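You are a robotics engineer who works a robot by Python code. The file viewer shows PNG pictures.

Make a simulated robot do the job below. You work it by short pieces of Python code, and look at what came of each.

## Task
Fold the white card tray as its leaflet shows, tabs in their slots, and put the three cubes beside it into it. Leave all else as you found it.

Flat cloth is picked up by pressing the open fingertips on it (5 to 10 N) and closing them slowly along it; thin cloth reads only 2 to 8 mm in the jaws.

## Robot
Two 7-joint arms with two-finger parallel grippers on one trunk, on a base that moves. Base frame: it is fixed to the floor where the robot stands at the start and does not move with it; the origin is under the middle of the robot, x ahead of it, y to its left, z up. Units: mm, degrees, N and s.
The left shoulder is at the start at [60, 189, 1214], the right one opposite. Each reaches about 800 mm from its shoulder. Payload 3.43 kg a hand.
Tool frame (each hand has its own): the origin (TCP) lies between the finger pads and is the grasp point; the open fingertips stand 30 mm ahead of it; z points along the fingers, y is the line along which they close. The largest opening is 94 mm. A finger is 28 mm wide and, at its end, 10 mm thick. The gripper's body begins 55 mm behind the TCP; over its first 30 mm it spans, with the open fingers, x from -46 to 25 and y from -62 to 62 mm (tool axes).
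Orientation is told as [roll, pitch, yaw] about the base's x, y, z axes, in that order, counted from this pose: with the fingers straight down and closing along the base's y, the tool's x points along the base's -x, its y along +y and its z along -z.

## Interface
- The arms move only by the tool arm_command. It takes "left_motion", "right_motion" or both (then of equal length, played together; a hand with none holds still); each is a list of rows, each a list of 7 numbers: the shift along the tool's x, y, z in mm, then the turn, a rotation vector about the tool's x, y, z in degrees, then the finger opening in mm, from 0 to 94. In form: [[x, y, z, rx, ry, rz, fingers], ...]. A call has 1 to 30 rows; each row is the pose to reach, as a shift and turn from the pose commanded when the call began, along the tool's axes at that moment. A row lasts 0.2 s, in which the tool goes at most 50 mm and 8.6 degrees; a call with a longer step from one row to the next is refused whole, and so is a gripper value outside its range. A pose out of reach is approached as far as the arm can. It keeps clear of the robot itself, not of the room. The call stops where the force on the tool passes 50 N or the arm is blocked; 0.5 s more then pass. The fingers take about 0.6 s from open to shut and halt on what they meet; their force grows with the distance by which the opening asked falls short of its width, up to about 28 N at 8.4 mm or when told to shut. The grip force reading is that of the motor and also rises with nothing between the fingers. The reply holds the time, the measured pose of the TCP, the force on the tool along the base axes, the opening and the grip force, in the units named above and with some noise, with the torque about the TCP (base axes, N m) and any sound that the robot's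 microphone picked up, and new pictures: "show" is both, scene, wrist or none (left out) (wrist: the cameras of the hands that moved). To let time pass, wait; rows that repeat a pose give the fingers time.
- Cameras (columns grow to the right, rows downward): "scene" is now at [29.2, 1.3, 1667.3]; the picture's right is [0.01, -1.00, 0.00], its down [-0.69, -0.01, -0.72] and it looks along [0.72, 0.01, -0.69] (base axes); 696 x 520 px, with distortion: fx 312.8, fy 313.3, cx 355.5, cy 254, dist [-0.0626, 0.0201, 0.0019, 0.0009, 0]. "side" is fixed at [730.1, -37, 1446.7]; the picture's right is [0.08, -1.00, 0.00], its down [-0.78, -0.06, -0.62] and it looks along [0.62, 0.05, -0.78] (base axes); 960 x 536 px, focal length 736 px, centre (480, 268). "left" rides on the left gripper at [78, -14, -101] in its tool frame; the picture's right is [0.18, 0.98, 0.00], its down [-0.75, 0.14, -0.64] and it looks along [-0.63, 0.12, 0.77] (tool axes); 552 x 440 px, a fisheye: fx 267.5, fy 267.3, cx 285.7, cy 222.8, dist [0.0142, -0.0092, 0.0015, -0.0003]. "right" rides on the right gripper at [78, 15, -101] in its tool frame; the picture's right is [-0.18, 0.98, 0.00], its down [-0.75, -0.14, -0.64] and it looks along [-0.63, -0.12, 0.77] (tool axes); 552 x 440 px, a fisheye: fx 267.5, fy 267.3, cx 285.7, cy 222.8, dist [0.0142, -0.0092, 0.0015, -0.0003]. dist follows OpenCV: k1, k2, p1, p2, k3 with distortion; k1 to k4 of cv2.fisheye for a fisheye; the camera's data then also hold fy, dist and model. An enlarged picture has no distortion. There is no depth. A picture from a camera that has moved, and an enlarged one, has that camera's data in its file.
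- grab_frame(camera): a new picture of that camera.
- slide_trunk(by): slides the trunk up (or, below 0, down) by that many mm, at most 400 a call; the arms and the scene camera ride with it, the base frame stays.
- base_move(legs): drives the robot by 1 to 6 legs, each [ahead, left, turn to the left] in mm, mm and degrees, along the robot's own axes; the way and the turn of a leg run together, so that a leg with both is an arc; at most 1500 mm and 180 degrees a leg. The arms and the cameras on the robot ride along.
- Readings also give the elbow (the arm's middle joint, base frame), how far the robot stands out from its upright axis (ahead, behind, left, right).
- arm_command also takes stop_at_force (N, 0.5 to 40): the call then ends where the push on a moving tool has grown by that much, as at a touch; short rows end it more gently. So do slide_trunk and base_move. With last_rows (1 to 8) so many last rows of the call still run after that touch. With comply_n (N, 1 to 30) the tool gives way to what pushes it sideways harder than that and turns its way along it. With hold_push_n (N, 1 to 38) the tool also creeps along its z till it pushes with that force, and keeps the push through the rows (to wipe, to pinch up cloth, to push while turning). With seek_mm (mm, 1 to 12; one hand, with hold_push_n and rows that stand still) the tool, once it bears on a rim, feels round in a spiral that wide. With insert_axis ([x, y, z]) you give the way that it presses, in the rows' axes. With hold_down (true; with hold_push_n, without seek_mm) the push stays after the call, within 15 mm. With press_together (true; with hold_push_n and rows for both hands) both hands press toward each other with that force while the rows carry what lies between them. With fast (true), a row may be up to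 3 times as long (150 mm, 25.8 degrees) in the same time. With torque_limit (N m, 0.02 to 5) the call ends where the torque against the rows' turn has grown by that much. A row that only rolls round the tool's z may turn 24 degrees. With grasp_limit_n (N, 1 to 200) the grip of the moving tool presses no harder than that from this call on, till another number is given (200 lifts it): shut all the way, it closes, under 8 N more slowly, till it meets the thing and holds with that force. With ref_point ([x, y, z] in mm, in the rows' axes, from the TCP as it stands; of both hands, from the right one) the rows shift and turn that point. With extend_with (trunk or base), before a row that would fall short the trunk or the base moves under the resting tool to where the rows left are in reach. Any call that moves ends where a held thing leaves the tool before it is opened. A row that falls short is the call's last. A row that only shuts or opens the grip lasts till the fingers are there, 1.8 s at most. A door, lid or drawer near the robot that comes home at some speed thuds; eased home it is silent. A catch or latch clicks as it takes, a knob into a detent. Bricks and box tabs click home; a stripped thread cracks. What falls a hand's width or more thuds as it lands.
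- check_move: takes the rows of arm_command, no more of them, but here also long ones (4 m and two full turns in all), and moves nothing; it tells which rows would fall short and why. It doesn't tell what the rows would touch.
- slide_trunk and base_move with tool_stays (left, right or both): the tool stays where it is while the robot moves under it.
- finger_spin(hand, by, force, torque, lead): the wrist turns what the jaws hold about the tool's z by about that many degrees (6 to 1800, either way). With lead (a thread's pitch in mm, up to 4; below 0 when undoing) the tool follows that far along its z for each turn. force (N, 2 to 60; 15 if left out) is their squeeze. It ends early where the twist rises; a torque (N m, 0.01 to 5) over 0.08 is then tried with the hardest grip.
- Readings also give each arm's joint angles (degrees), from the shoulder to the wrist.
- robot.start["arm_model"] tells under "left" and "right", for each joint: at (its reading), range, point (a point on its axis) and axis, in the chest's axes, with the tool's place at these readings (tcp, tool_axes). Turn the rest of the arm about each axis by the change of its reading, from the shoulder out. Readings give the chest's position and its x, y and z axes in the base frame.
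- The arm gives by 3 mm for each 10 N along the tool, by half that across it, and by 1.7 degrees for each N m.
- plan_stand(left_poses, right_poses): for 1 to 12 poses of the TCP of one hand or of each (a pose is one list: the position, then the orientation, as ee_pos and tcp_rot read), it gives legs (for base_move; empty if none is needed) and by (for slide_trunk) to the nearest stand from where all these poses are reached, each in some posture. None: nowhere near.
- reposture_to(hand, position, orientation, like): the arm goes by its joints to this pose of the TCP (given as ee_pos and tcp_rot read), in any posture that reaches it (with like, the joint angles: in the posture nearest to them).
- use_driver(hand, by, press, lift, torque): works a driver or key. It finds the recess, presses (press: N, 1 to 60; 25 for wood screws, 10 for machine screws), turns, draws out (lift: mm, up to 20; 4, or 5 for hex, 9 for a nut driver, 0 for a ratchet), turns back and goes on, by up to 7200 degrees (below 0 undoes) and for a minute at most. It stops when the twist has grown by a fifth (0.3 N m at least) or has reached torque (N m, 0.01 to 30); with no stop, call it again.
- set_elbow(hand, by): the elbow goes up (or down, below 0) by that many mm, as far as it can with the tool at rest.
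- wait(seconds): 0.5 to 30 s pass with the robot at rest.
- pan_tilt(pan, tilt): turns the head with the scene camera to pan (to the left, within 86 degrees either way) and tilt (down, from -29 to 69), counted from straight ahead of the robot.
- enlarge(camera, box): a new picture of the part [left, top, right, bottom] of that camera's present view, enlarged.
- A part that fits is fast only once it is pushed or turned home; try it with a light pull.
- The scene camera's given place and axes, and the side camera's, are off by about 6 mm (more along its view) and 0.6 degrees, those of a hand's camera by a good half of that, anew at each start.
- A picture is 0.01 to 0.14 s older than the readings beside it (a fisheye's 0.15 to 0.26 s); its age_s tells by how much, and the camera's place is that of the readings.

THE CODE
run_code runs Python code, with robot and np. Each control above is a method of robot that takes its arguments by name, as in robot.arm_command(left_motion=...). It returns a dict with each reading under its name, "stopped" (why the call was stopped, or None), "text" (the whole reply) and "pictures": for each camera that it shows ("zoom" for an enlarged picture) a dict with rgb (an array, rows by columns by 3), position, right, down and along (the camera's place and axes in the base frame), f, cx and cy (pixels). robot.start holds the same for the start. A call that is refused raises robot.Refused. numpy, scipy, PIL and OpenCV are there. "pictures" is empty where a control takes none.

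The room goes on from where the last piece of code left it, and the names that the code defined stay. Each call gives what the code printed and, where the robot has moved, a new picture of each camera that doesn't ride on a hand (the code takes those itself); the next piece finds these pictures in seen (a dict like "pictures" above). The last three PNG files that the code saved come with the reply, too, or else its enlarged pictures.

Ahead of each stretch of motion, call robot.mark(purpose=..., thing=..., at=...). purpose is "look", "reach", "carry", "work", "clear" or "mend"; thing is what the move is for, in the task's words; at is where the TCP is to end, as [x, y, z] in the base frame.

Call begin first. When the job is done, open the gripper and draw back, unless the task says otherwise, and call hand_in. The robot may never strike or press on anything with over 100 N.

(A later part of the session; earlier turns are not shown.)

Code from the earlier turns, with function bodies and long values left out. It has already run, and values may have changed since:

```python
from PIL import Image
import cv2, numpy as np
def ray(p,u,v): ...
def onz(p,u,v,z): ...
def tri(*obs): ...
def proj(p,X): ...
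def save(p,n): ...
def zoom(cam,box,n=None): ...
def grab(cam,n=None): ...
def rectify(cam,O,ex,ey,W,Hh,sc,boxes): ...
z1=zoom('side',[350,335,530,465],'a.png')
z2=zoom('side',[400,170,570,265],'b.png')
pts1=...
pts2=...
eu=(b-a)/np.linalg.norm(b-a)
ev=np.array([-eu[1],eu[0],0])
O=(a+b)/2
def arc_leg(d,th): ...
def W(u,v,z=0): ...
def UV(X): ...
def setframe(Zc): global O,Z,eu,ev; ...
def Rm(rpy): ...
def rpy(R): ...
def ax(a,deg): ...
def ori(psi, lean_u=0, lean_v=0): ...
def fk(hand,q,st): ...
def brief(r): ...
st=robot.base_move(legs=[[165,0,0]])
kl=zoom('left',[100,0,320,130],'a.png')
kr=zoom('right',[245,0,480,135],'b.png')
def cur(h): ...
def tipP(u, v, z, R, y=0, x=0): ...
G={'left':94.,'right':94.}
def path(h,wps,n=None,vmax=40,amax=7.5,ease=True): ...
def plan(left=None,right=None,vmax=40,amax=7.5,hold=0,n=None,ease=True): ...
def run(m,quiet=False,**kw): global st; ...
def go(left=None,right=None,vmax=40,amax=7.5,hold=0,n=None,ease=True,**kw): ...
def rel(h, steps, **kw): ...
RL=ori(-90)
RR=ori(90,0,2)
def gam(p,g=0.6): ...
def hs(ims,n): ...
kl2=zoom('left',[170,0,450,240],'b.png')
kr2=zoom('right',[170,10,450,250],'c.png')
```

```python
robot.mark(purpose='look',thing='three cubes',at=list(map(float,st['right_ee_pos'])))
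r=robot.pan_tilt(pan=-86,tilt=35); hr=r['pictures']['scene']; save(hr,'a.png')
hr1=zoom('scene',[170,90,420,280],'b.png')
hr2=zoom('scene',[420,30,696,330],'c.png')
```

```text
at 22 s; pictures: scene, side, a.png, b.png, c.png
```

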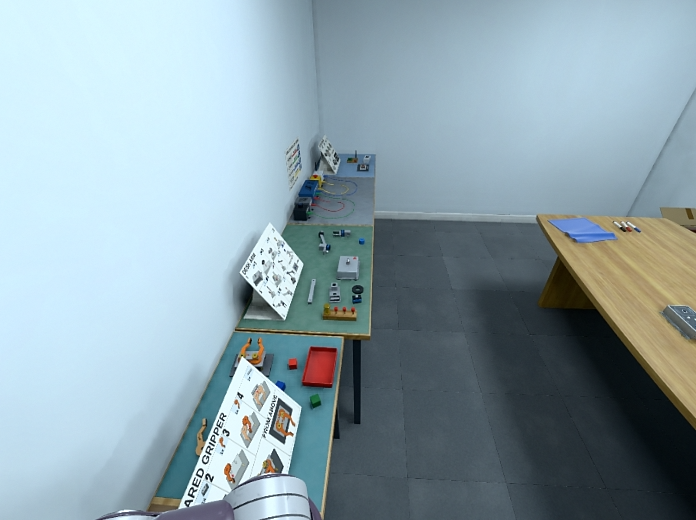

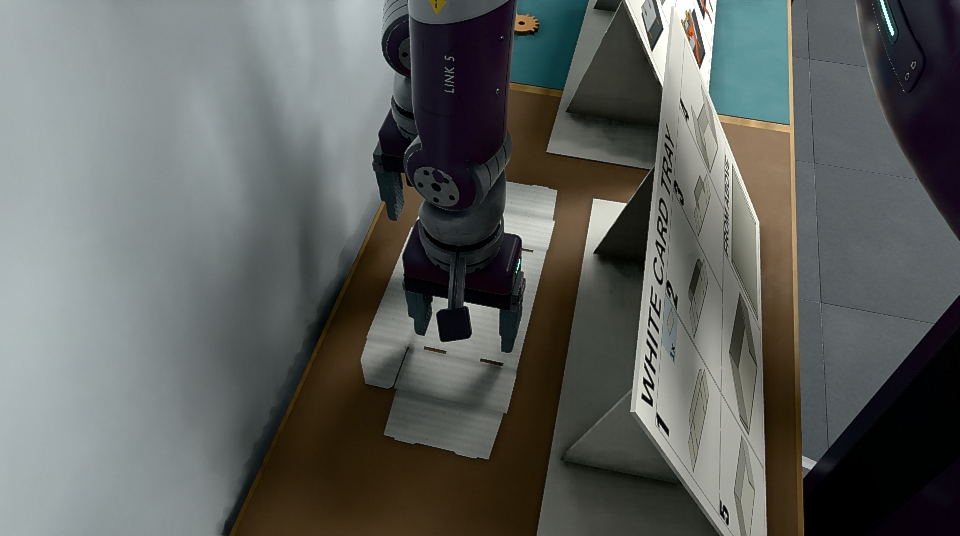

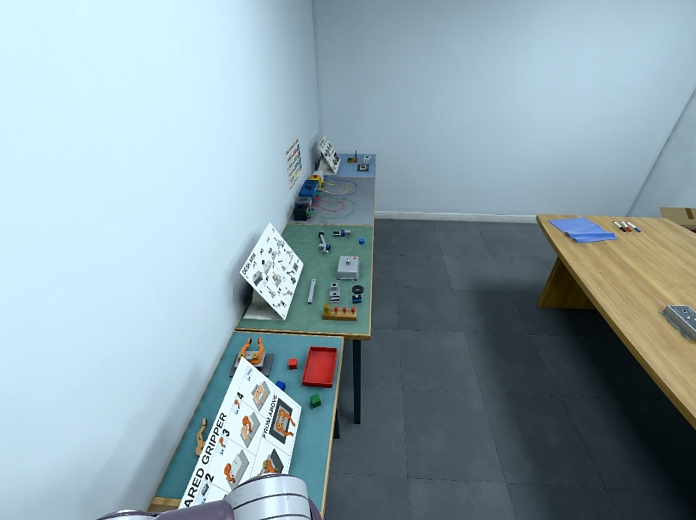

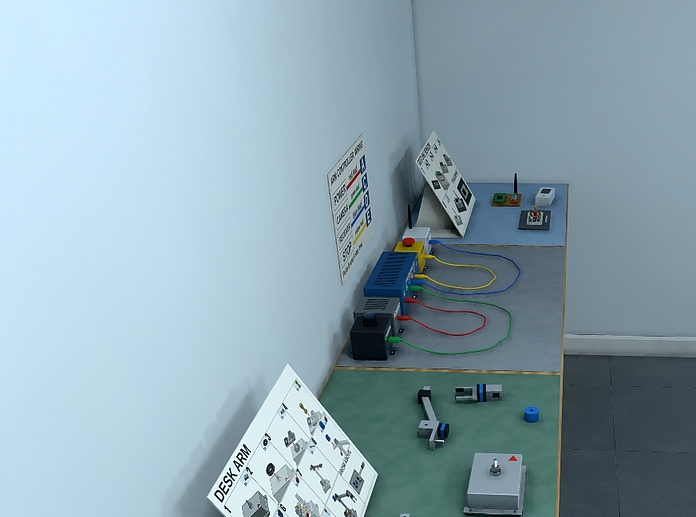

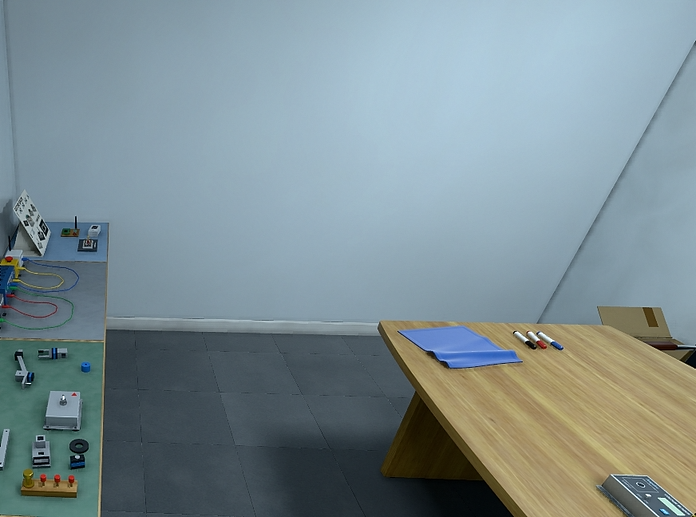

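```python
hc=zoom('scene',[220,325,360,430],'a.png')
for n,a in (('red',(292.5,362)),('blue',(281,385)),('green',(315,398))): print(n,UV(onz(hr,*a,830)))
robot.mark(purpose='reach',thing='white card tray',at=tipP(-78,54,800,RL).tolist())
st=robot.pan_tilt(pan=0,tilt=62)
go(left=[(tipP(-78,53,815,RL),RL,76),(tipP(-78,53,788,RL),RL,76)],n=20,ease=False,stop_at_force=4)
```

```text
red [ 796.6 -100.9  830. ]
blue [699.4 -82.1 830. ]
green [ 660.7 -209.9  830. ]
t=27.5 stop=stopped in row 15 (left hand): the force on the tool changed by as much as was asked; the commanded pose now lies on the row's line, as far along as the tool got chest z 1363
 left tip [-77.8  51.2 804.6] rot [ 0.   0.2 -9.5] F(uvz) [ 0.7 -0.2  1. ] grip 75.4/0.1N q [-19.  80.  29.  69.  -4.   3. -67.]
 right tip [ 50.2 115.9 848. ] rot [  2.2   0.2 170.5] F(uvz) [ 0.3  0.6 -0.2] grip 93.9/0.2N q [-19.  80.  19.  64.   2.  19. -72.]
  > left joints allow a turn about the tool's z of: [260.0, -360.0]
  > stopped in row 15 (left hand): the force on the tool changed by as much as was asked; the commanded pose now lies on the row's line, as far along as the tool got
at 28 s; pictures: scene, side, a.png
```

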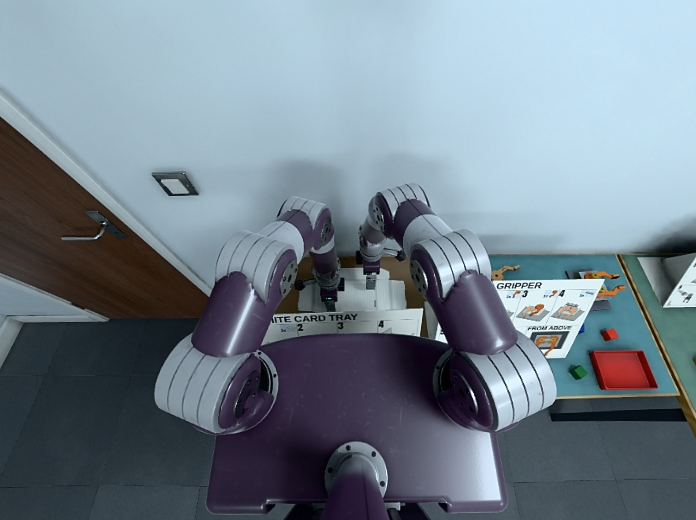

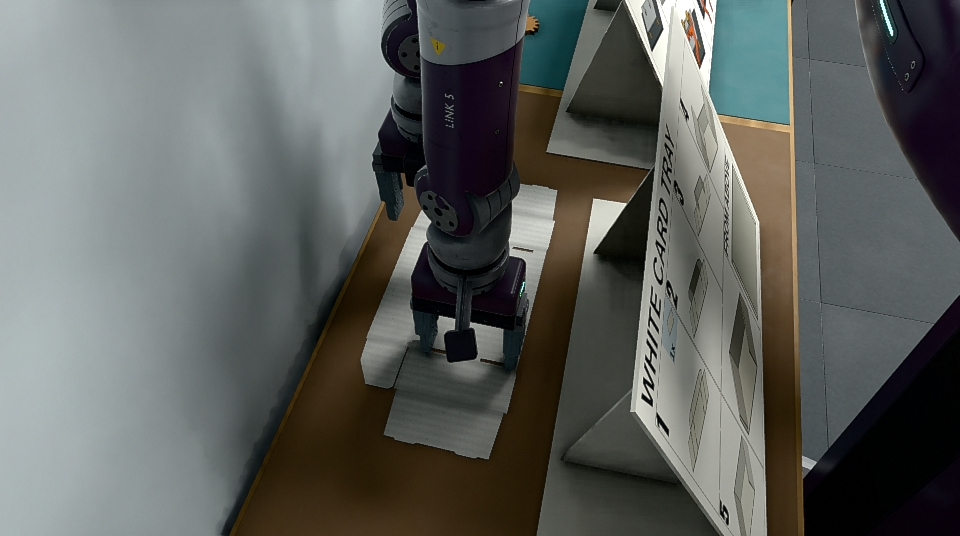

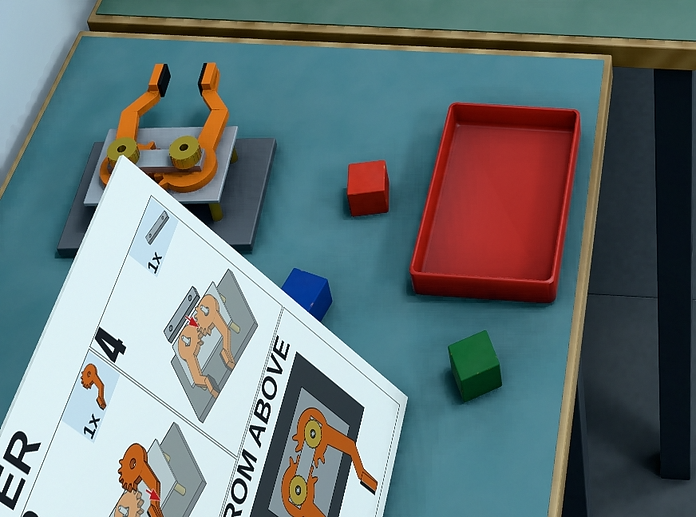

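```python
robot.mark(purpose='work',thing='white card tray (hold it down)',at=list(map(float,st['left_ee_pos'])))
rel('left',[(0,0,0,76)]*5,hold_push_n=18,hold_down=True)
print(st['left_torque'])
ZC=804
def show(p,d,z=None):
    print({k:tuple(np.round(UV(onz(p,*v,z or ZC))[:2],1).tolist()) for k,v in d.items()})
show(kl2,{'flap nr':(109,32),'flap nl':(428,127),'ear2':(437,311),'wall nr':(93,236),'wall nl':(371,300),'floor nr':(99,365),'back n':(408,423),'earroot':(328,408),'tab':(151,33)})
show(kr2,{'flap fl':(168,16),'ear2':(116,224),'wall fr':(481,145),'wall fl':(187,213),'floor fr':(451,284),'back f':(119,356),'earroot':(206,337)})
show(z1,pts1);show(z2,pts2)
```

```text
t=28.7 stop=None chest z 1362
 left tip [-77.8  50.9 804.4] rot [ 0.   0.2 -9.5] F(uvz) [-2.2 -3.1 17.9] grip 75.3/0.1N q [-19.  80.  28.  68.  -5.   3. -66.]
 right tip [ 50.3 115.7 849.1] rot [  2.1   0.2 170.6] F(uvz) [ 0.7 -1.  -0.1] grip 93.9/0.0N q [-19.  80.  19.  64.   2.  20. -72.]
  > left_mean force: [-1.87, -1.81, 16.23]
  > right_mean force: [0.07, -0.25, -0.01]
  > left joints allow a turn about the tool's z of: [260.0, -240.0]
[-0.04, 0.09, 0.0]
{'flap nr': (-186.6, 3.5), 'flap nl': (-187.0, 105.4), 'ear2': (-138.8, 140.8), 'wall nr': (-136.9, -2.5), 'wall nl': (-137.3, 111.3), 'floor nr': (-87.4, -1.2), 'back n': (-87.9, 158.0), 'earroot': (-87.7, 113.4), 'tab': (-188.7, 15.5)}
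{'flap fl': (168.3, 106.7), 'ear2': (120.6, 141.3), 'wall fr': (118.6, -0.2), 'wall fl': (118.9, 112.3), 'floor fr': (71.0, -0.2), 'back f': (68.8, 159.0), 'earroot': (69.5, 114.4)}
{'floor nr': (-92.7, -1.5), 'floor nl': (-93.2, 111.1), 'wall nr': (-140.3, -2.5), 'wall nl': (-140.6, 111.7), 'strip nr': (-141.2, 0.9), 'strip nl': (-141.3, 108.9), 'flap nr': (-190.2, 3.6), 'flap nl': (-190.3, 105.7), 'slot1a': (-86.8, 96.4), 'slot1b': (-86.6, 72.6), 'slot1c': (-90.4, 96.3), 'slot2a': (-86.6, 36.9), 'slot2b': (-86.5, 13.2), 'slot2d': (-90.2, 12.8), 'ear root in': (-91.3, 113.2), 'ear root out': (-91.5, 156.5), 'back n': (-91.5, 157.6), 'ear1': (-117.8, 154.5), 'ear2': (-142.7, 140.5), 'ear3': (-142.6, 117.5), 'ear4': (-138.7, 113.3), 'tab1': (-190.5, 95.5), 'tab1b': (-192.4, 93.7), 'tab1c': (-192.4, 75.6), 'tab1d': (-190.6, 73.5)}
{'floor fr': (68.6, -1.5), 'floor fl': (68.2, 111.0), 'wall fr': (116.1, -2.1), 'wall fl': (115.8, 111.8), 'strip fr': (116.6, 0.7), 'strip fl': (116.3, 108.7), 'flap fr': (166.5, 4.1), 'flap fl': (165.9, 105.7), 'slot3a': (65.7, 96.5), 'slot3b': (65.9, 72.6), 'slot4a': (66.0, 37.0), 'slot4b': (66.1, 13.2), 'slot4d': (62.8, 13.1), 'ear root in': (66.9, 113.2), 'ear root out': (66.4, 156.5), 'back f': (66.4, 158.0), 'ear1': (93.2, 154.8), 'ear2': (118.3, 140.8), 'ear3': (118.4, 117.4), 'ear4': (114.5, 113.7)}
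at 29 s; pictures: scene, side
```

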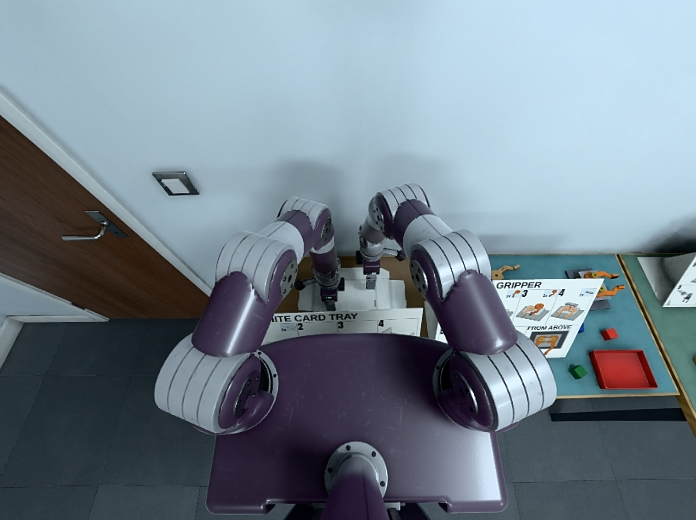

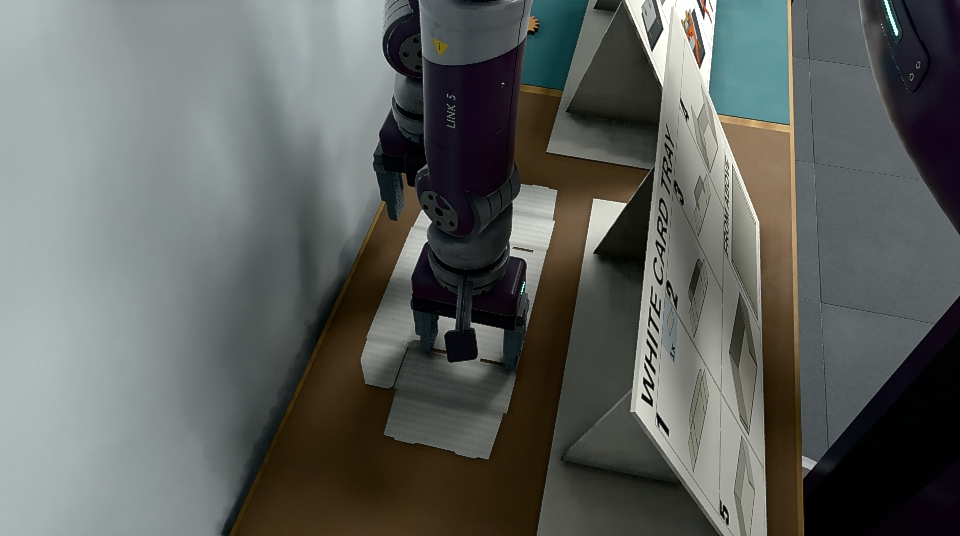

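```python
O=O-9*eu-0.5*ev
robot.mark(purpose='reach',thing='back wall of the white card tray',at=tipP(48,165,803,RR,y=-47).tolist())
go(right=[(tipP(48,165,812,RR,y=-47),RR,94)],vmax=15)
rel('right',[(0,0,-1.2*i,94) for i in range(1,14)],stop_at_force=2.5)
def padpt(h,sgn):
    p,R=cur(h); return UV(p+R@np.array([0,sgn*st[h+'_grip_width']/2,30]))
print(padpt('right',-1),padpt('right',1),st['right_torque'])
k=zoom('right',[130,90,290,250],'a.png')
zoom('side',[360,190,480,300],'b.png')
```

```text
t=30.2 stop=None chest z 1362
 left tip [-68.8  51.5 804.4] rot [ 0.   0.2 -9.6] F(uvz) [-1.3 -3.1 17.7] grip 75.3/0.1N q [-19.  80.  28.  68.  -4.   3. -67.]
 right tip [ 47.9 117.5 814.7] rot [  2.2   0.2 170.5] F(uvz) [ 0.  -0.1  0.5] grip 93.9/0.0N q [-21.  89.  16.  55.   2.  22. -71.]
  > right joints allow a turn about the tool's z of: [240.0, -100.0]
t=32.7 stop=stopped in row 10 (right hand): the force on the tool changed by as much as was asked; the commanded pose now lies on the row's line, as far along as the tool got chest z 1362
 left tip [-68.7  51.5 804.4] rot [ 0.   0.2 -9.6] F(uvz) [-1.2 -2.6 17.2] grip 75.3/0.1N q [-19.  80.  28.  69.  -4.   3. -67.]
 right tip [ 48.  118.7 802.8] rot [  2.1   0.2 170.5] F(uvz) [ 0.7 -0.3 -0.6] grip 93.9/0.0N q [-21.  92.  15.  53.   2.  23. -71.]
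  > right joints allow a turn about the tool's z of: [240.0, -100.0]
  > stopped in row 10 (right hand): the force on the tool changed by as much as was asked; the commanded pose now lies on the row's line, as far along as the tool got
[ 47.9 165.6 801.1] [ 48.1  71.8 804.5] [0.03, -0.02, 0.01]
at 33 s; pictures: scene, side, a.png, b.png
```

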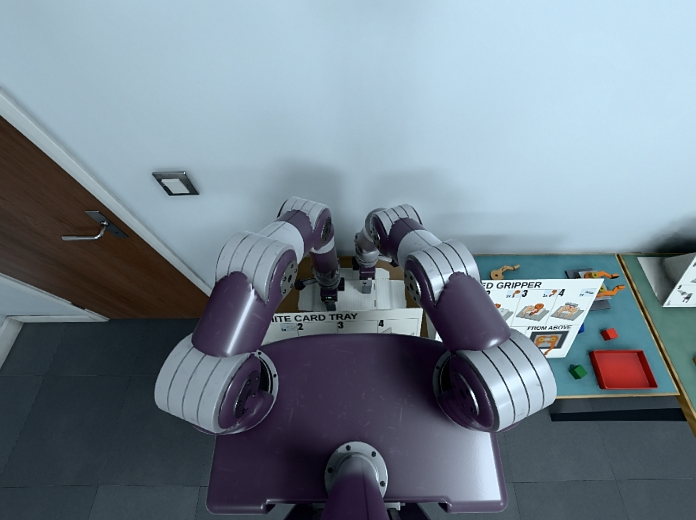

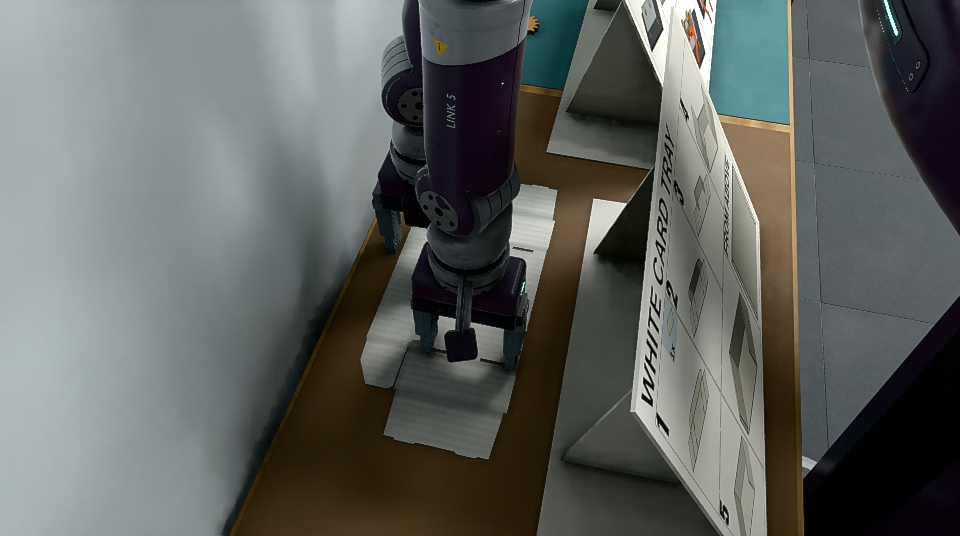

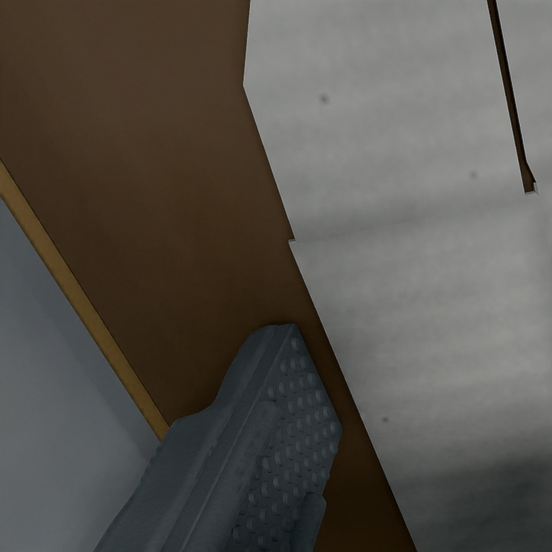

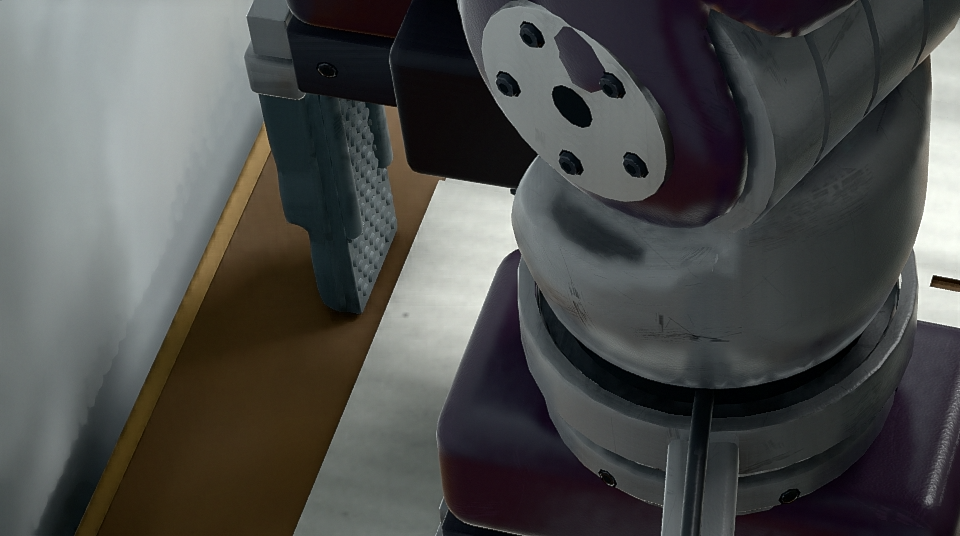

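```python
robot.mark(purpose='work',thing='back wall of the white card tray',at=tipP(48,113,840,RR).tolist())
rel('right',[(0,0,0,94)]*4,hold_push_n=3)
def tq(h): T=np.array(st[h+'_torque']); return np.round([T@eu,T@ev,T[2]],2).tolist()
print(padpt('right',-1),padpt('right',1),tq('right'))
```

```text
t=33.6 stop=None chest z 1362
 left tip [-68.7  51.5 804.4] rot [ 0.   0.2 -9.6] F(uvz) [-1.4 -2.8 17.8] grip 75.3/0.0N q [-19.  80.  28.  68.  -4.   3. -67.]
 right tip [ 47.8 118.5 802.5] rot [  1.7   0.1 170.3] F(uvz) [ 0.3 -0.5  3.8] grip 93.9/0.1N q [-21.  92.  15.  53.   1.  22. -71.]
  > left_mean force: [-2.38, -2.02, 16.97]
  > right_mean force: [0.8, 0.02, 2.47]
  > right joints allow a turn about the tool's z of: [240.0, -100.0]
[ 47.9 165.4 801.1] [ 47.7  71.5 803.9] [0.2, 0.05, -0.04]
at 34 s; pictures: scene, side
```

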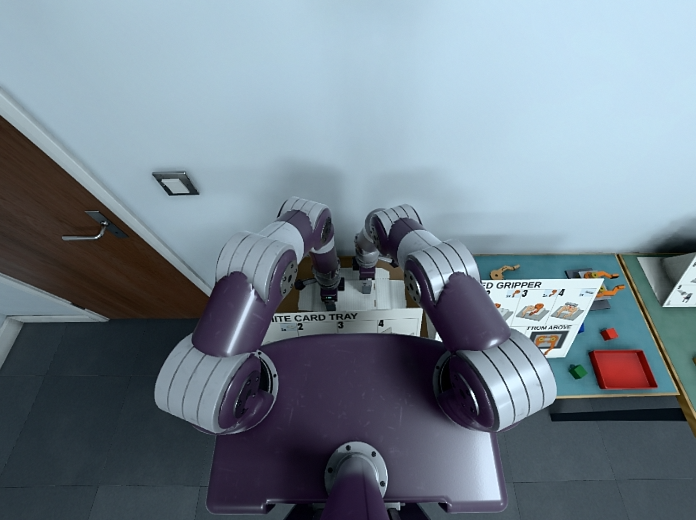

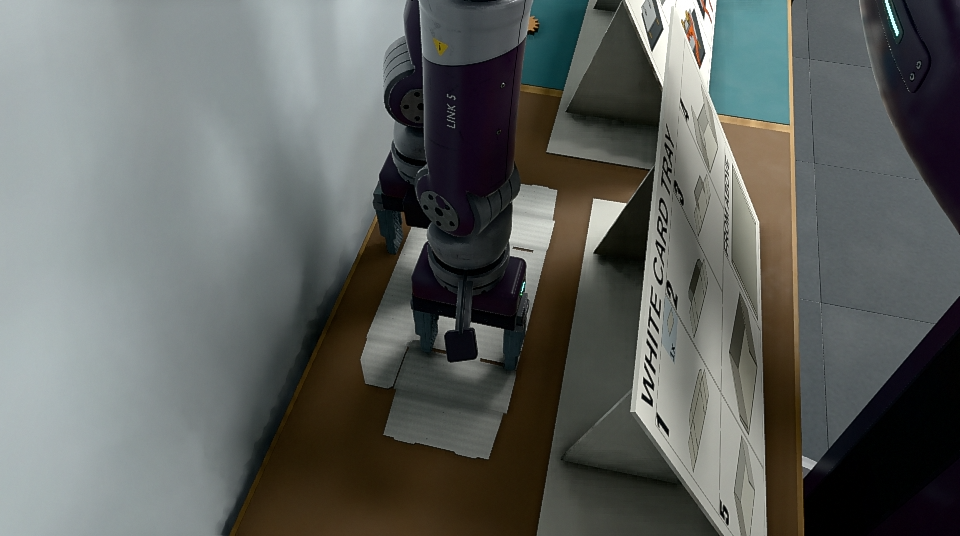

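```python
rel('right',[(0,-1.5,0.3,94),(0,-3,0.5,94),(0,-4.2,0.6,94),(0,-4.2,0.6,90),(0,-4.2,0.6,86),(0,-4.2,0.6,86),(0,-4.2,0.6,86)],grasp_limit_n=3)
print(padpt('right',-1),padpt('right',1),tq('right'),tq('left'))
k=zoom('right',[130,90,290,250],'a.png')
zoom('side',[360,190,480,300],'b.png')
```

```text
t=40.5 stop=None chest z 1363
 left tip [-68.7  51.5 804.4] rot [ 0.   0.2 -9.9] F(uvz) [-1.2 -2.7 17.5] grip 75.3/0.0N q [-19.  80.  28.  69.  -5.   3. -67.]
 right tip [ 47.  115.3 803.6] rot [  1.6   0.2 170.2] F(uvz) [ 1.1  2.9 -0.1] grip 90.9/2.4N q [-21.  91.  16.  54.   1.  21. -70.]
  > left_mean force: [-2.21, -2.79, 17.6]
  > right_mean force: [1.58, 3.65, 0.21]
  > right joints allow a turn about the tool's z of: [240.0, -100.0]
[ 47.2 160.7 802.3] [ 46.8  69.9 804.9] [0.13, -0.03, -0.02] [-0.07, 0.07, -0.16]
at 41 s; pictures: scene, side, a.png, b.png
```

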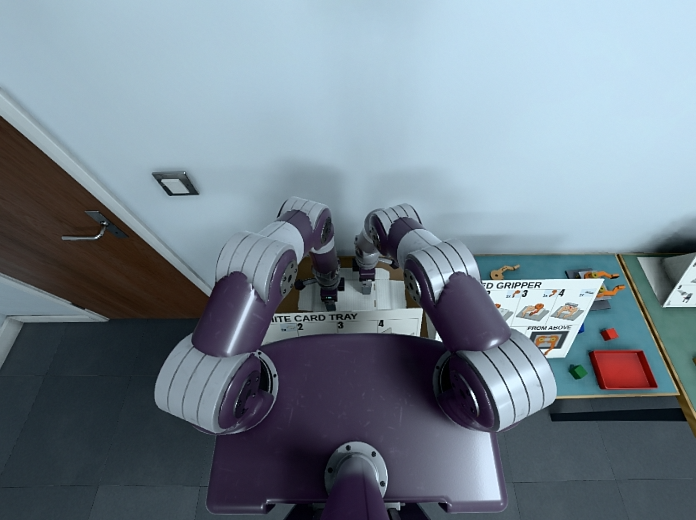

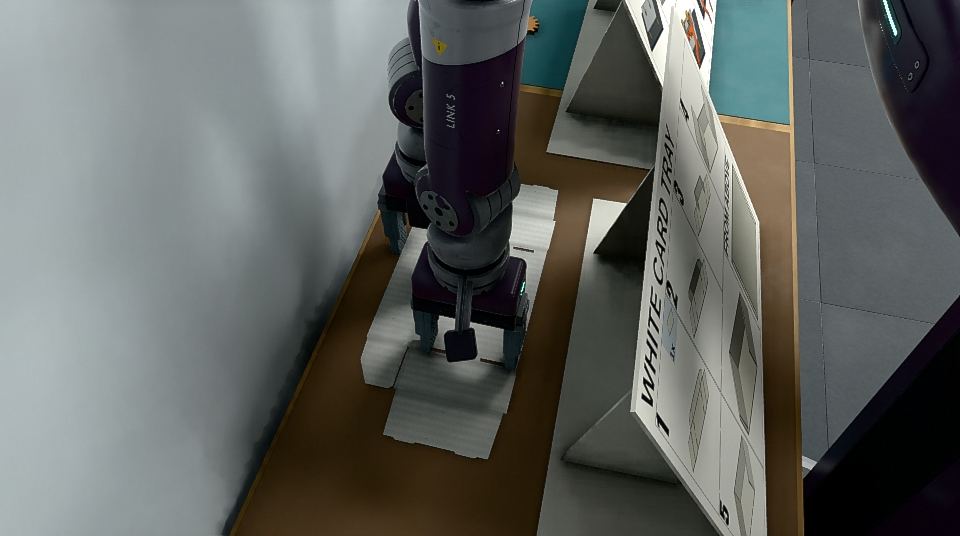

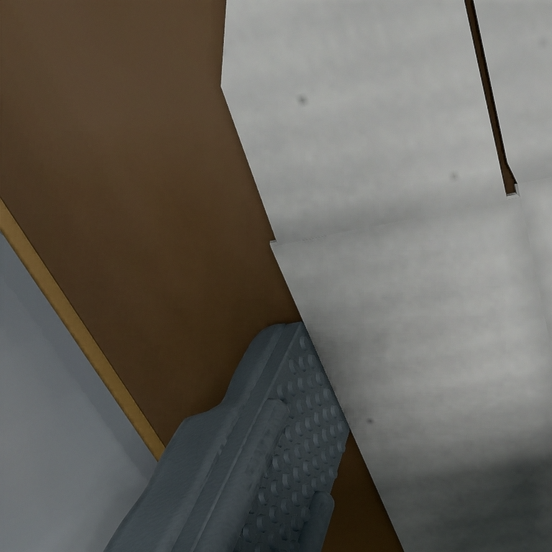

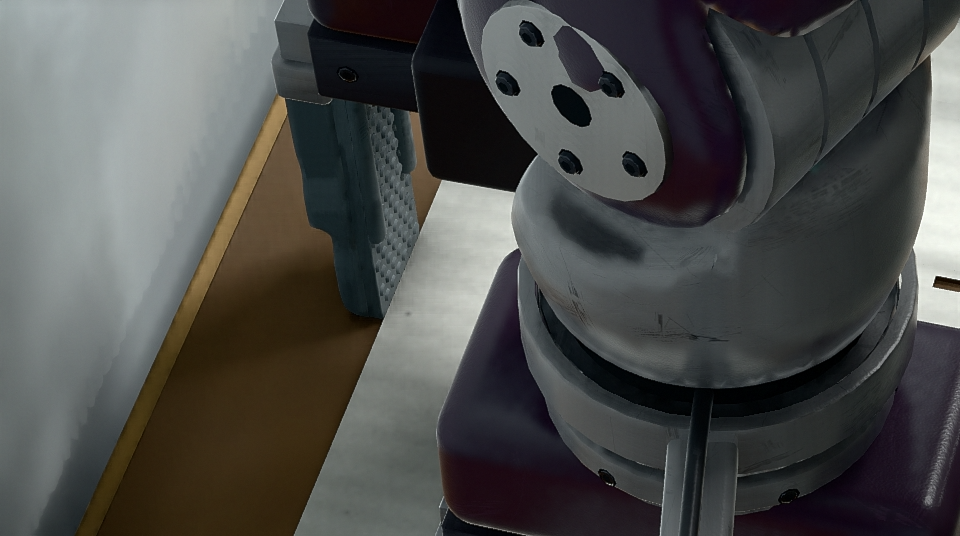

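```python
Lb=47.0
def op(h): return 91-2*(Lb-np.sqrt(Lb**2-h**2))-8
rel('right',[(0,0,h,op(h)) for h in (1,2.5,4.5,7,9.5,12,14.5,17,19,20)],grasp_limit_n=3)
print(padpt('right',-1),padpt('right',1),tq('right'),tq('left'))
k=grab('right','a.png')
zoom('side',[330,180,570,400],'b.png')
```

```text
t=47.6 stop=None chest z 1364
 left tip [-68.6  51.6 804.4] rot [  0.    0.2 -10. ] F(uvz) [-1.7 -2.4 17. ] grip 75.3/0.0N q [-19.  80.  28.  69.  -4.   3. -67.]
 right tip [ 47.8 113.7 824.2] rot [  2.    0.1 170.2] F(uvz) [0.8 0.4 1. ] grip 74.7/0.1N q [-21.  86.  17.  58.   2.  20. -71.]
  > right joints allow a turn about the tool's z of: [120.0, -100.0]
[ 47.9 151.  822.9] [ 47.6  76.4 825.5] [0.01, 0.0, 0.0] [-0.05, 0.06, -0.14]
at 48 s; pictures: scene, side, a.png, b.png
```

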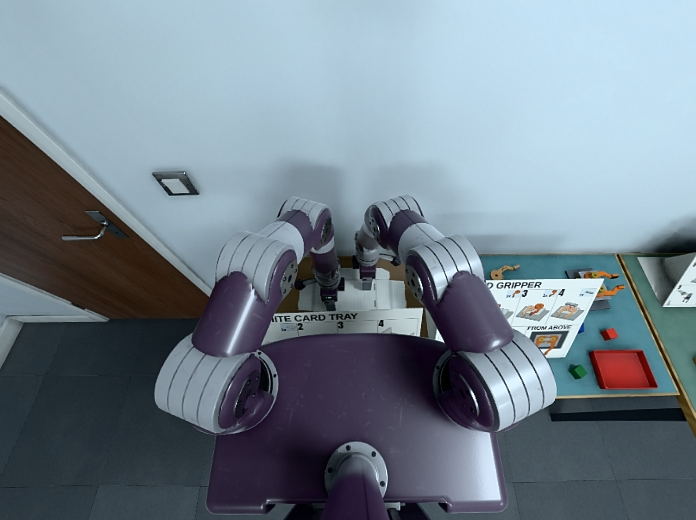

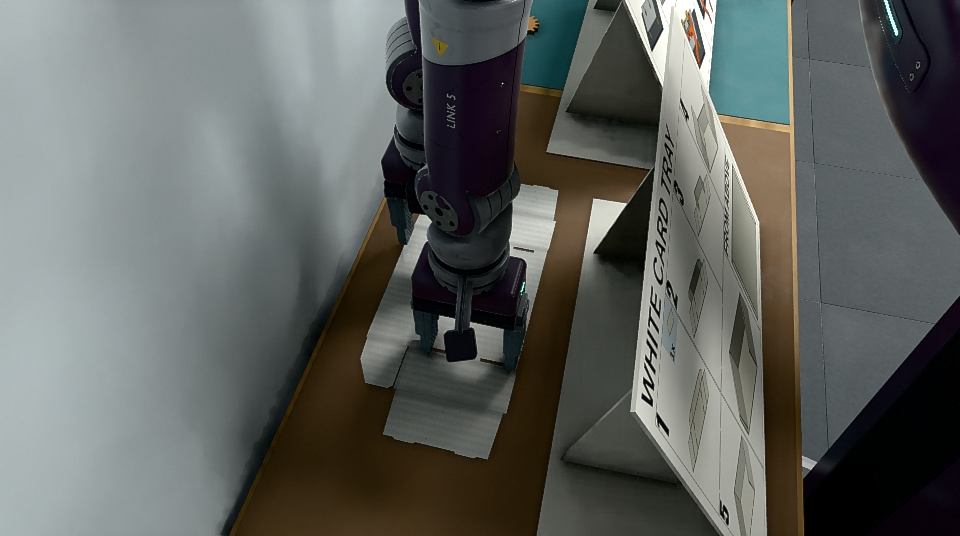

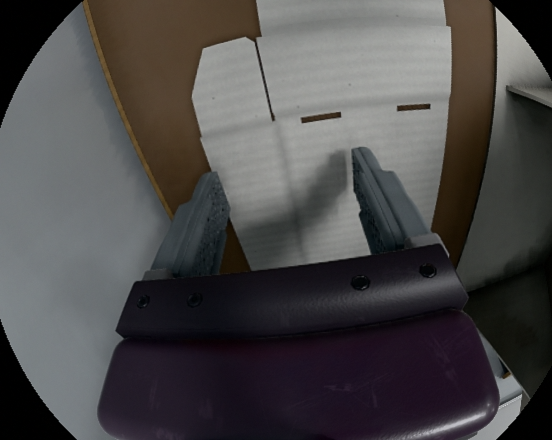

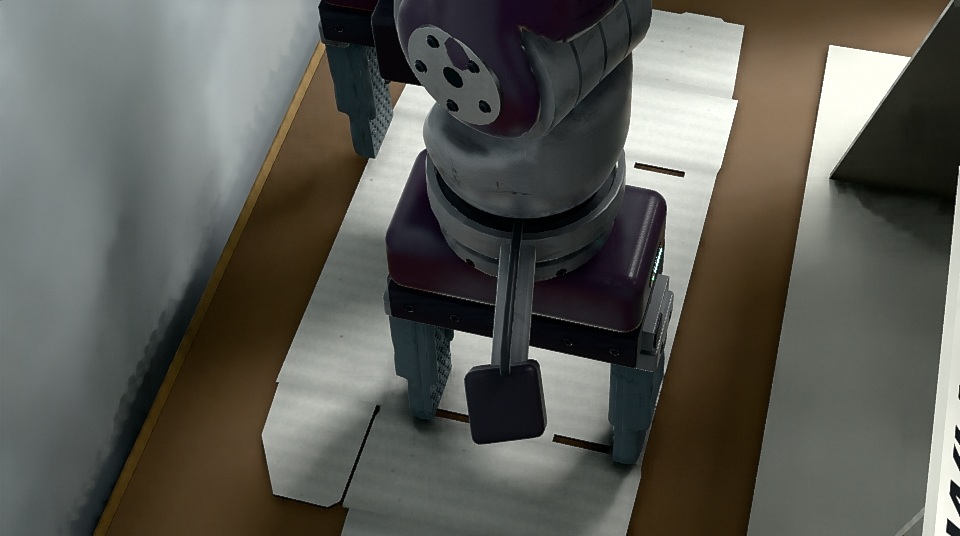

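```python
robot.mark(purpose='mend',thing='back wall of the white card tray',at=tipP(42,156,801,RR,y=-47).tolist())
rel('left',[(0,0,0,76)]*3,hold_push_n=28,hold_down=True,quiet=True)
go(right=[(tipP(42,164,804,RR,y=-47),RR,94)],vmax=10,grasp_limit_n=200)
rel('right',[(0,0,-1.0*i,94) for i in range(1,10)],stop_at_force=2.5)
print(padpt('right',-1),padpt('right',1),tq('right'),tq('left'))
d=155.5-padpt('right',-1)[1]
rel('right',[(0,0,0,94)]*2+[(0,d*i/6,0,94) for i in range(1,7)]+[(0,d,0,94)],hold_push_n=2)
print(padpt('right',-1),padpt('right',1),tq('right'),tq('left'))
k=zoom('right',[130,90,290,250],'a.png')
zoom('side',[370,220,440,270],'b.png')
```

```text
t=50.6 stop=None chest z 1364
 left tip [-68.6  51.7 804.3] rot [ 0.   0.3 -9.9] F(uvz) [-3.4 -4.8 29. ] grip 75.3/0.0N q [-19.  80.  28.  68.  -5.   3. -67.]
 right tip [ 41.4 117.  804.4] rot [  2.2  -0.3 170.4] F(uvz) [-0.1 -0.  -0.3] grip 93.7/0.1N q [-21.  92.  15.  52.   3.  23. -71.]
  > right joints allow a turn about the tool's z of: [240.0, -100.0]
t=51.7 stop=stopped in row 3 (right hand): the force on the tool changed by as much as was asked; the commanded pose now lies on the row's line, as far along as the tool got chest z 1364
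 left tip [-68.6  51.8 804.3] rot [ 0.   0.3 -9.9] F(uvz) [-2.4 -3.9 28.5] grip 75.3/0.0N q [-19.  80.  28.  68.  -5.   3. -67.]
 right tip [ 41.3 117.1 804.3] rot [  2.   -0.4 170.4] F(uvz) [ 0.  -0.1  0.1] grip 93.7/0.1N q [-21.  92.  15.  52.   3.  23. -71.]
  > right joints allow a turn about the tool's z of: [240.0, -100.0]
  > stopped in row 3 (right hand): the force on the tool changed by as much as was asked; the commanded pose now lies on the row's line, as far along as the tool got
[ 41.3 164.  802.7] [ 41.3  70.3 806. ] [0.01, -0.01, -0.02] [-0.11, 0.09, -0.13]
t=53.8 stop=None chest z 1364
 left tip [-68.5  51.8 804.3] rot [ 0.   0.3 -9.9] F(uvz) [-2.5 -6.  29.5] grip 75.3/0.0N q [-19.  80.  28.  68.  -5.   3. -66.]
 right tip [ 40.5 112.9 803.6] rot [  1.6  -0.3 170.2] F(uvz) [ 1.9  6.2 -0.6] grip 94.1/0.5N q [-22.  91.  16.  54.   2.  21. -70.]
  > right joints allow a turn about the tool's z of: [240.0, -100.0]
[ 40.7 160.  802.3] [ 40.4  65.9 804.9] [0.17, -0.07, -0.09] [-0.01, 0.12, -0.12]
at 54 s; pictures: scene, side, a.png, b.png
```

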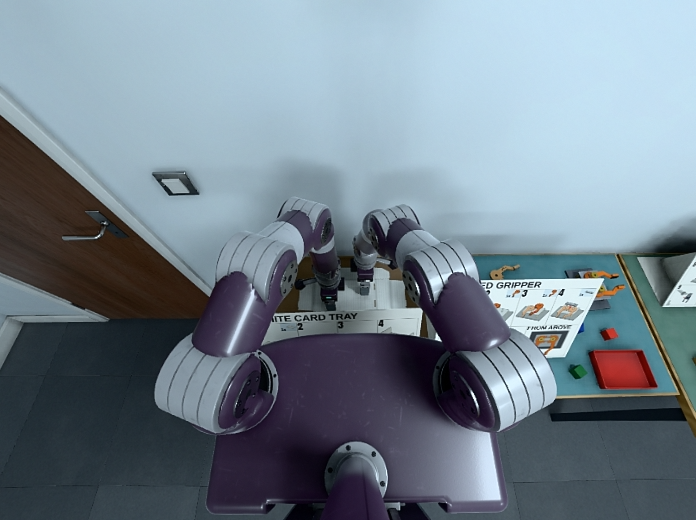

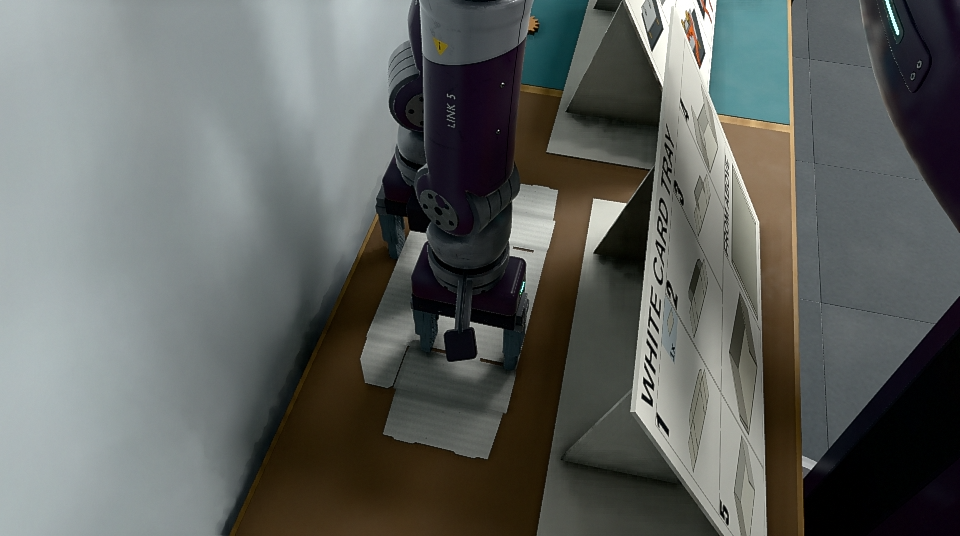

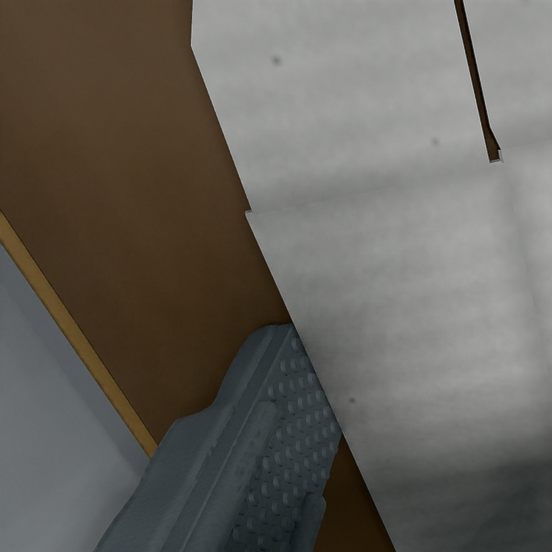

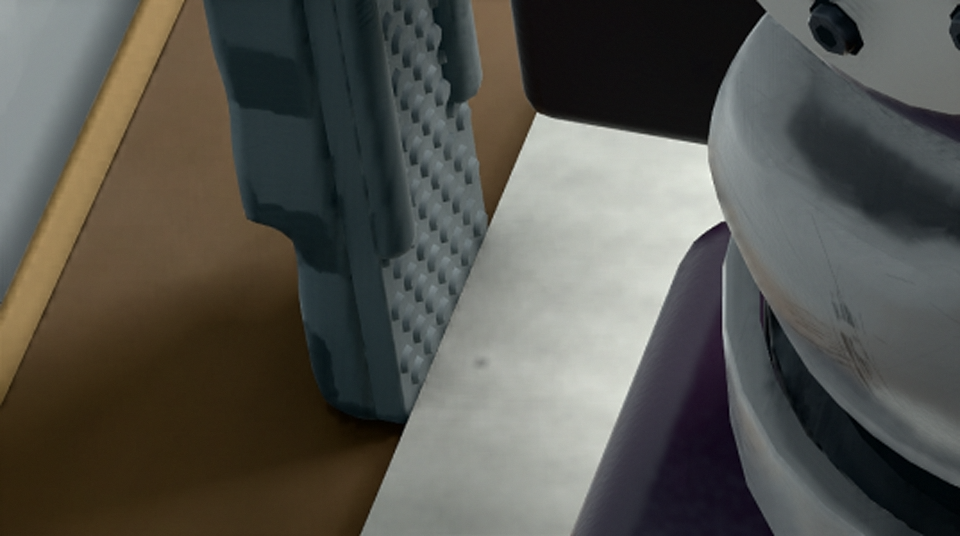

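```python
robot.mark(purpose='work',thing='back wall of the white card tray',at=tipP(42,113,840,RR,y=-47).tolist())
rel('right',[(0,-0.3,1.0,94),(0,-0.6,2.5,94),(0,-1,4.5,94),(0,-1.2,6,94),(0,-1.2,6,94),(0,-1.2,6,94)])
print(padpt('right',-1),padpt('right',1),tq('right'),tq('left'))
k=zoom('right',[130,90,290,250],'a.png')
zoom('side',[370,220,440,270],'b.png')
```

```text
t=55.1 stop=None chest z 1364
 left tip [-68.5  51.8 804.3] rot [  0.    0.3 -10. ] F(uvz) [-4.1 -5.8 29.1] grip 75.3/0.0N q [-19.  80.  28.  68.  -5.   3. -66.]
 right tip [ 41.2 112.7 808.8] rot [  1.6  -0.3 170.2] F(uvz) [2.8 7.6 0.5] grip 94.1/0.5N q [-22.  89.  17.  55.   2.  20. -70.]
  > left_mean force: [-3.81, -4.59, 29.61]
  > right_mean force: [3.28, 6.94, -0.67]
  > right joints allow a turn about the tool's z of: [120.0, -100.0]
[ 41.4 159.7 807.5] [ 41.   65.6 810.1] [0.25, -0.07, -0.11] [-0.05, 0.13, -0.19]
at 55 s; pictures: scene, side, a.png, b.png
```

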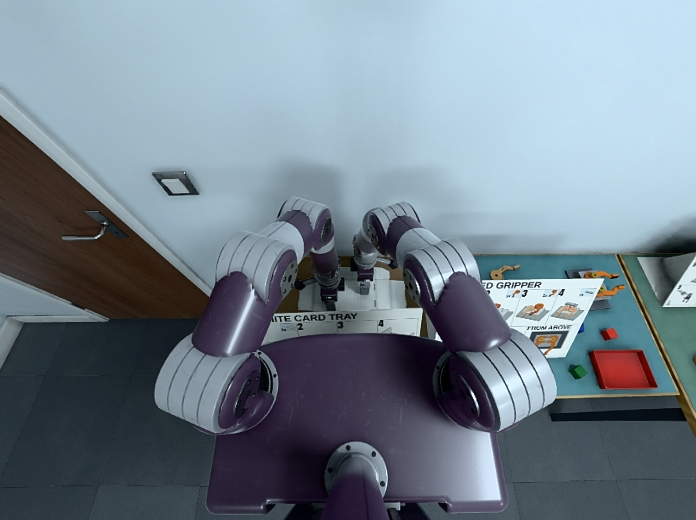

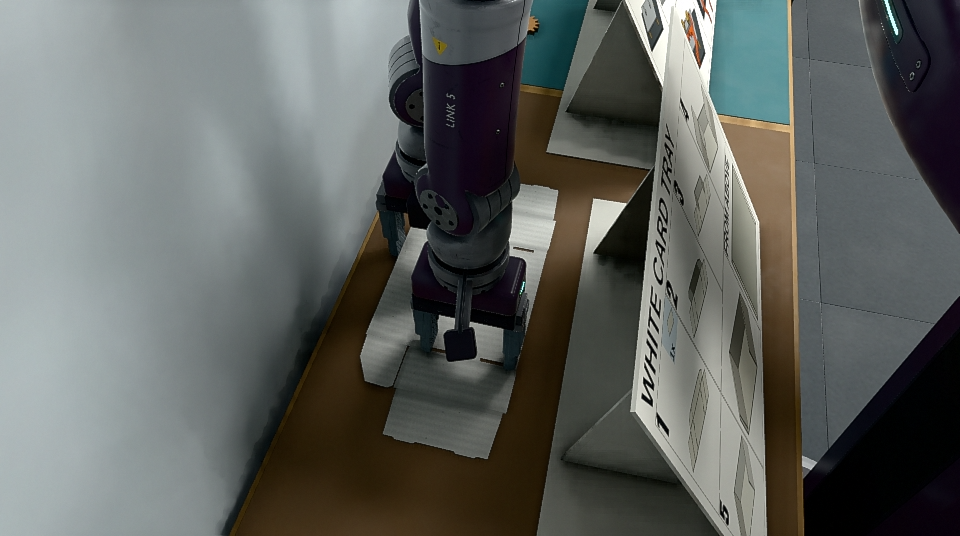

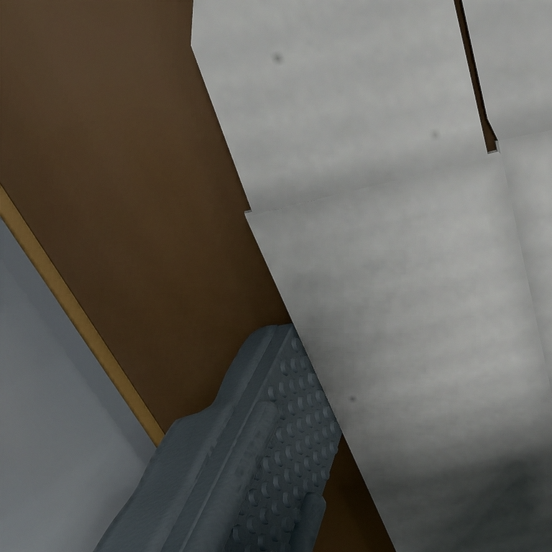

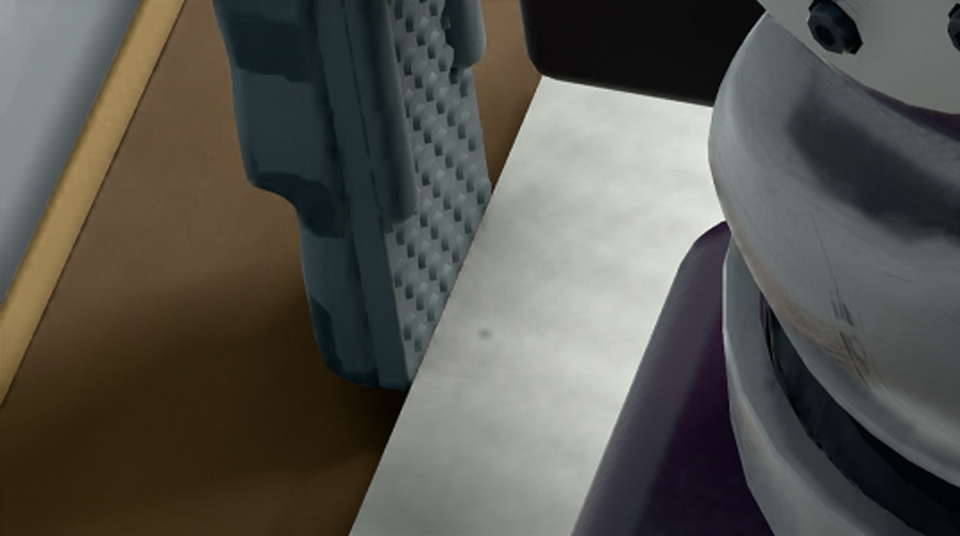

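```python
def arcsteps(a0,a1,n,L,d0,d1,dz1):
    out=[]
    for i in range(1,n+1):
        a=np.radians(a0+(a1-a0)*i/n); d=d0+(d1-d0)*i/n
        out.append(((L*np.cos(a)-d)-(L*np.cos(np.radians(a0))-d0), L*np.sin(a)-L*np.sin(np.radians(a0))-dz1*i/n))
    return out
s=[(0,a,b,94) for a,b in arcsteps(6.4,58,12,47,5.5,3.8,2.5)]
rel('right',s+[s[-1]]*2)
print(padpt('right',-1),padpt('right',1),tq('right'),tq('left'))
k=zoom('right',[120,60,340,260],'a.png')
zoom('side',[330,180,570,400],'b.png')
```

```text
t=58.0 stop=None chest z 1364
 left tip [-68.4  51.8 804.3] rot [  0.    0.2 -10.1] F(uvz) [-2.  -4.7 27.9] grip 75.3/0.0N q [-19.  80.  28.  68.  -5.   3. -67.]
 right tip [ 42.   90.1 843.1] rot [  1.8  -0.2 170.4] F(uvz) [0.5 3.4 0.1] grip 94.1/1.0N q [-23.  79.  22.  66.   4.  15. -71.]
  > left_mean force: [-3.41, -4.2, 28.6]
  > right_mean force: [2.11, 3.16, 1.15]
  > right joints allow a turn about the tool's z of: [120.0, -100.0]
[ 42.  137.1 841.6] [ 42.   43.  844.6] [0.17, -0.03, -0.08] [-0.07, 0.11, -0.2]
at 58 s; pictures: scene, side, a.png, b.png
```

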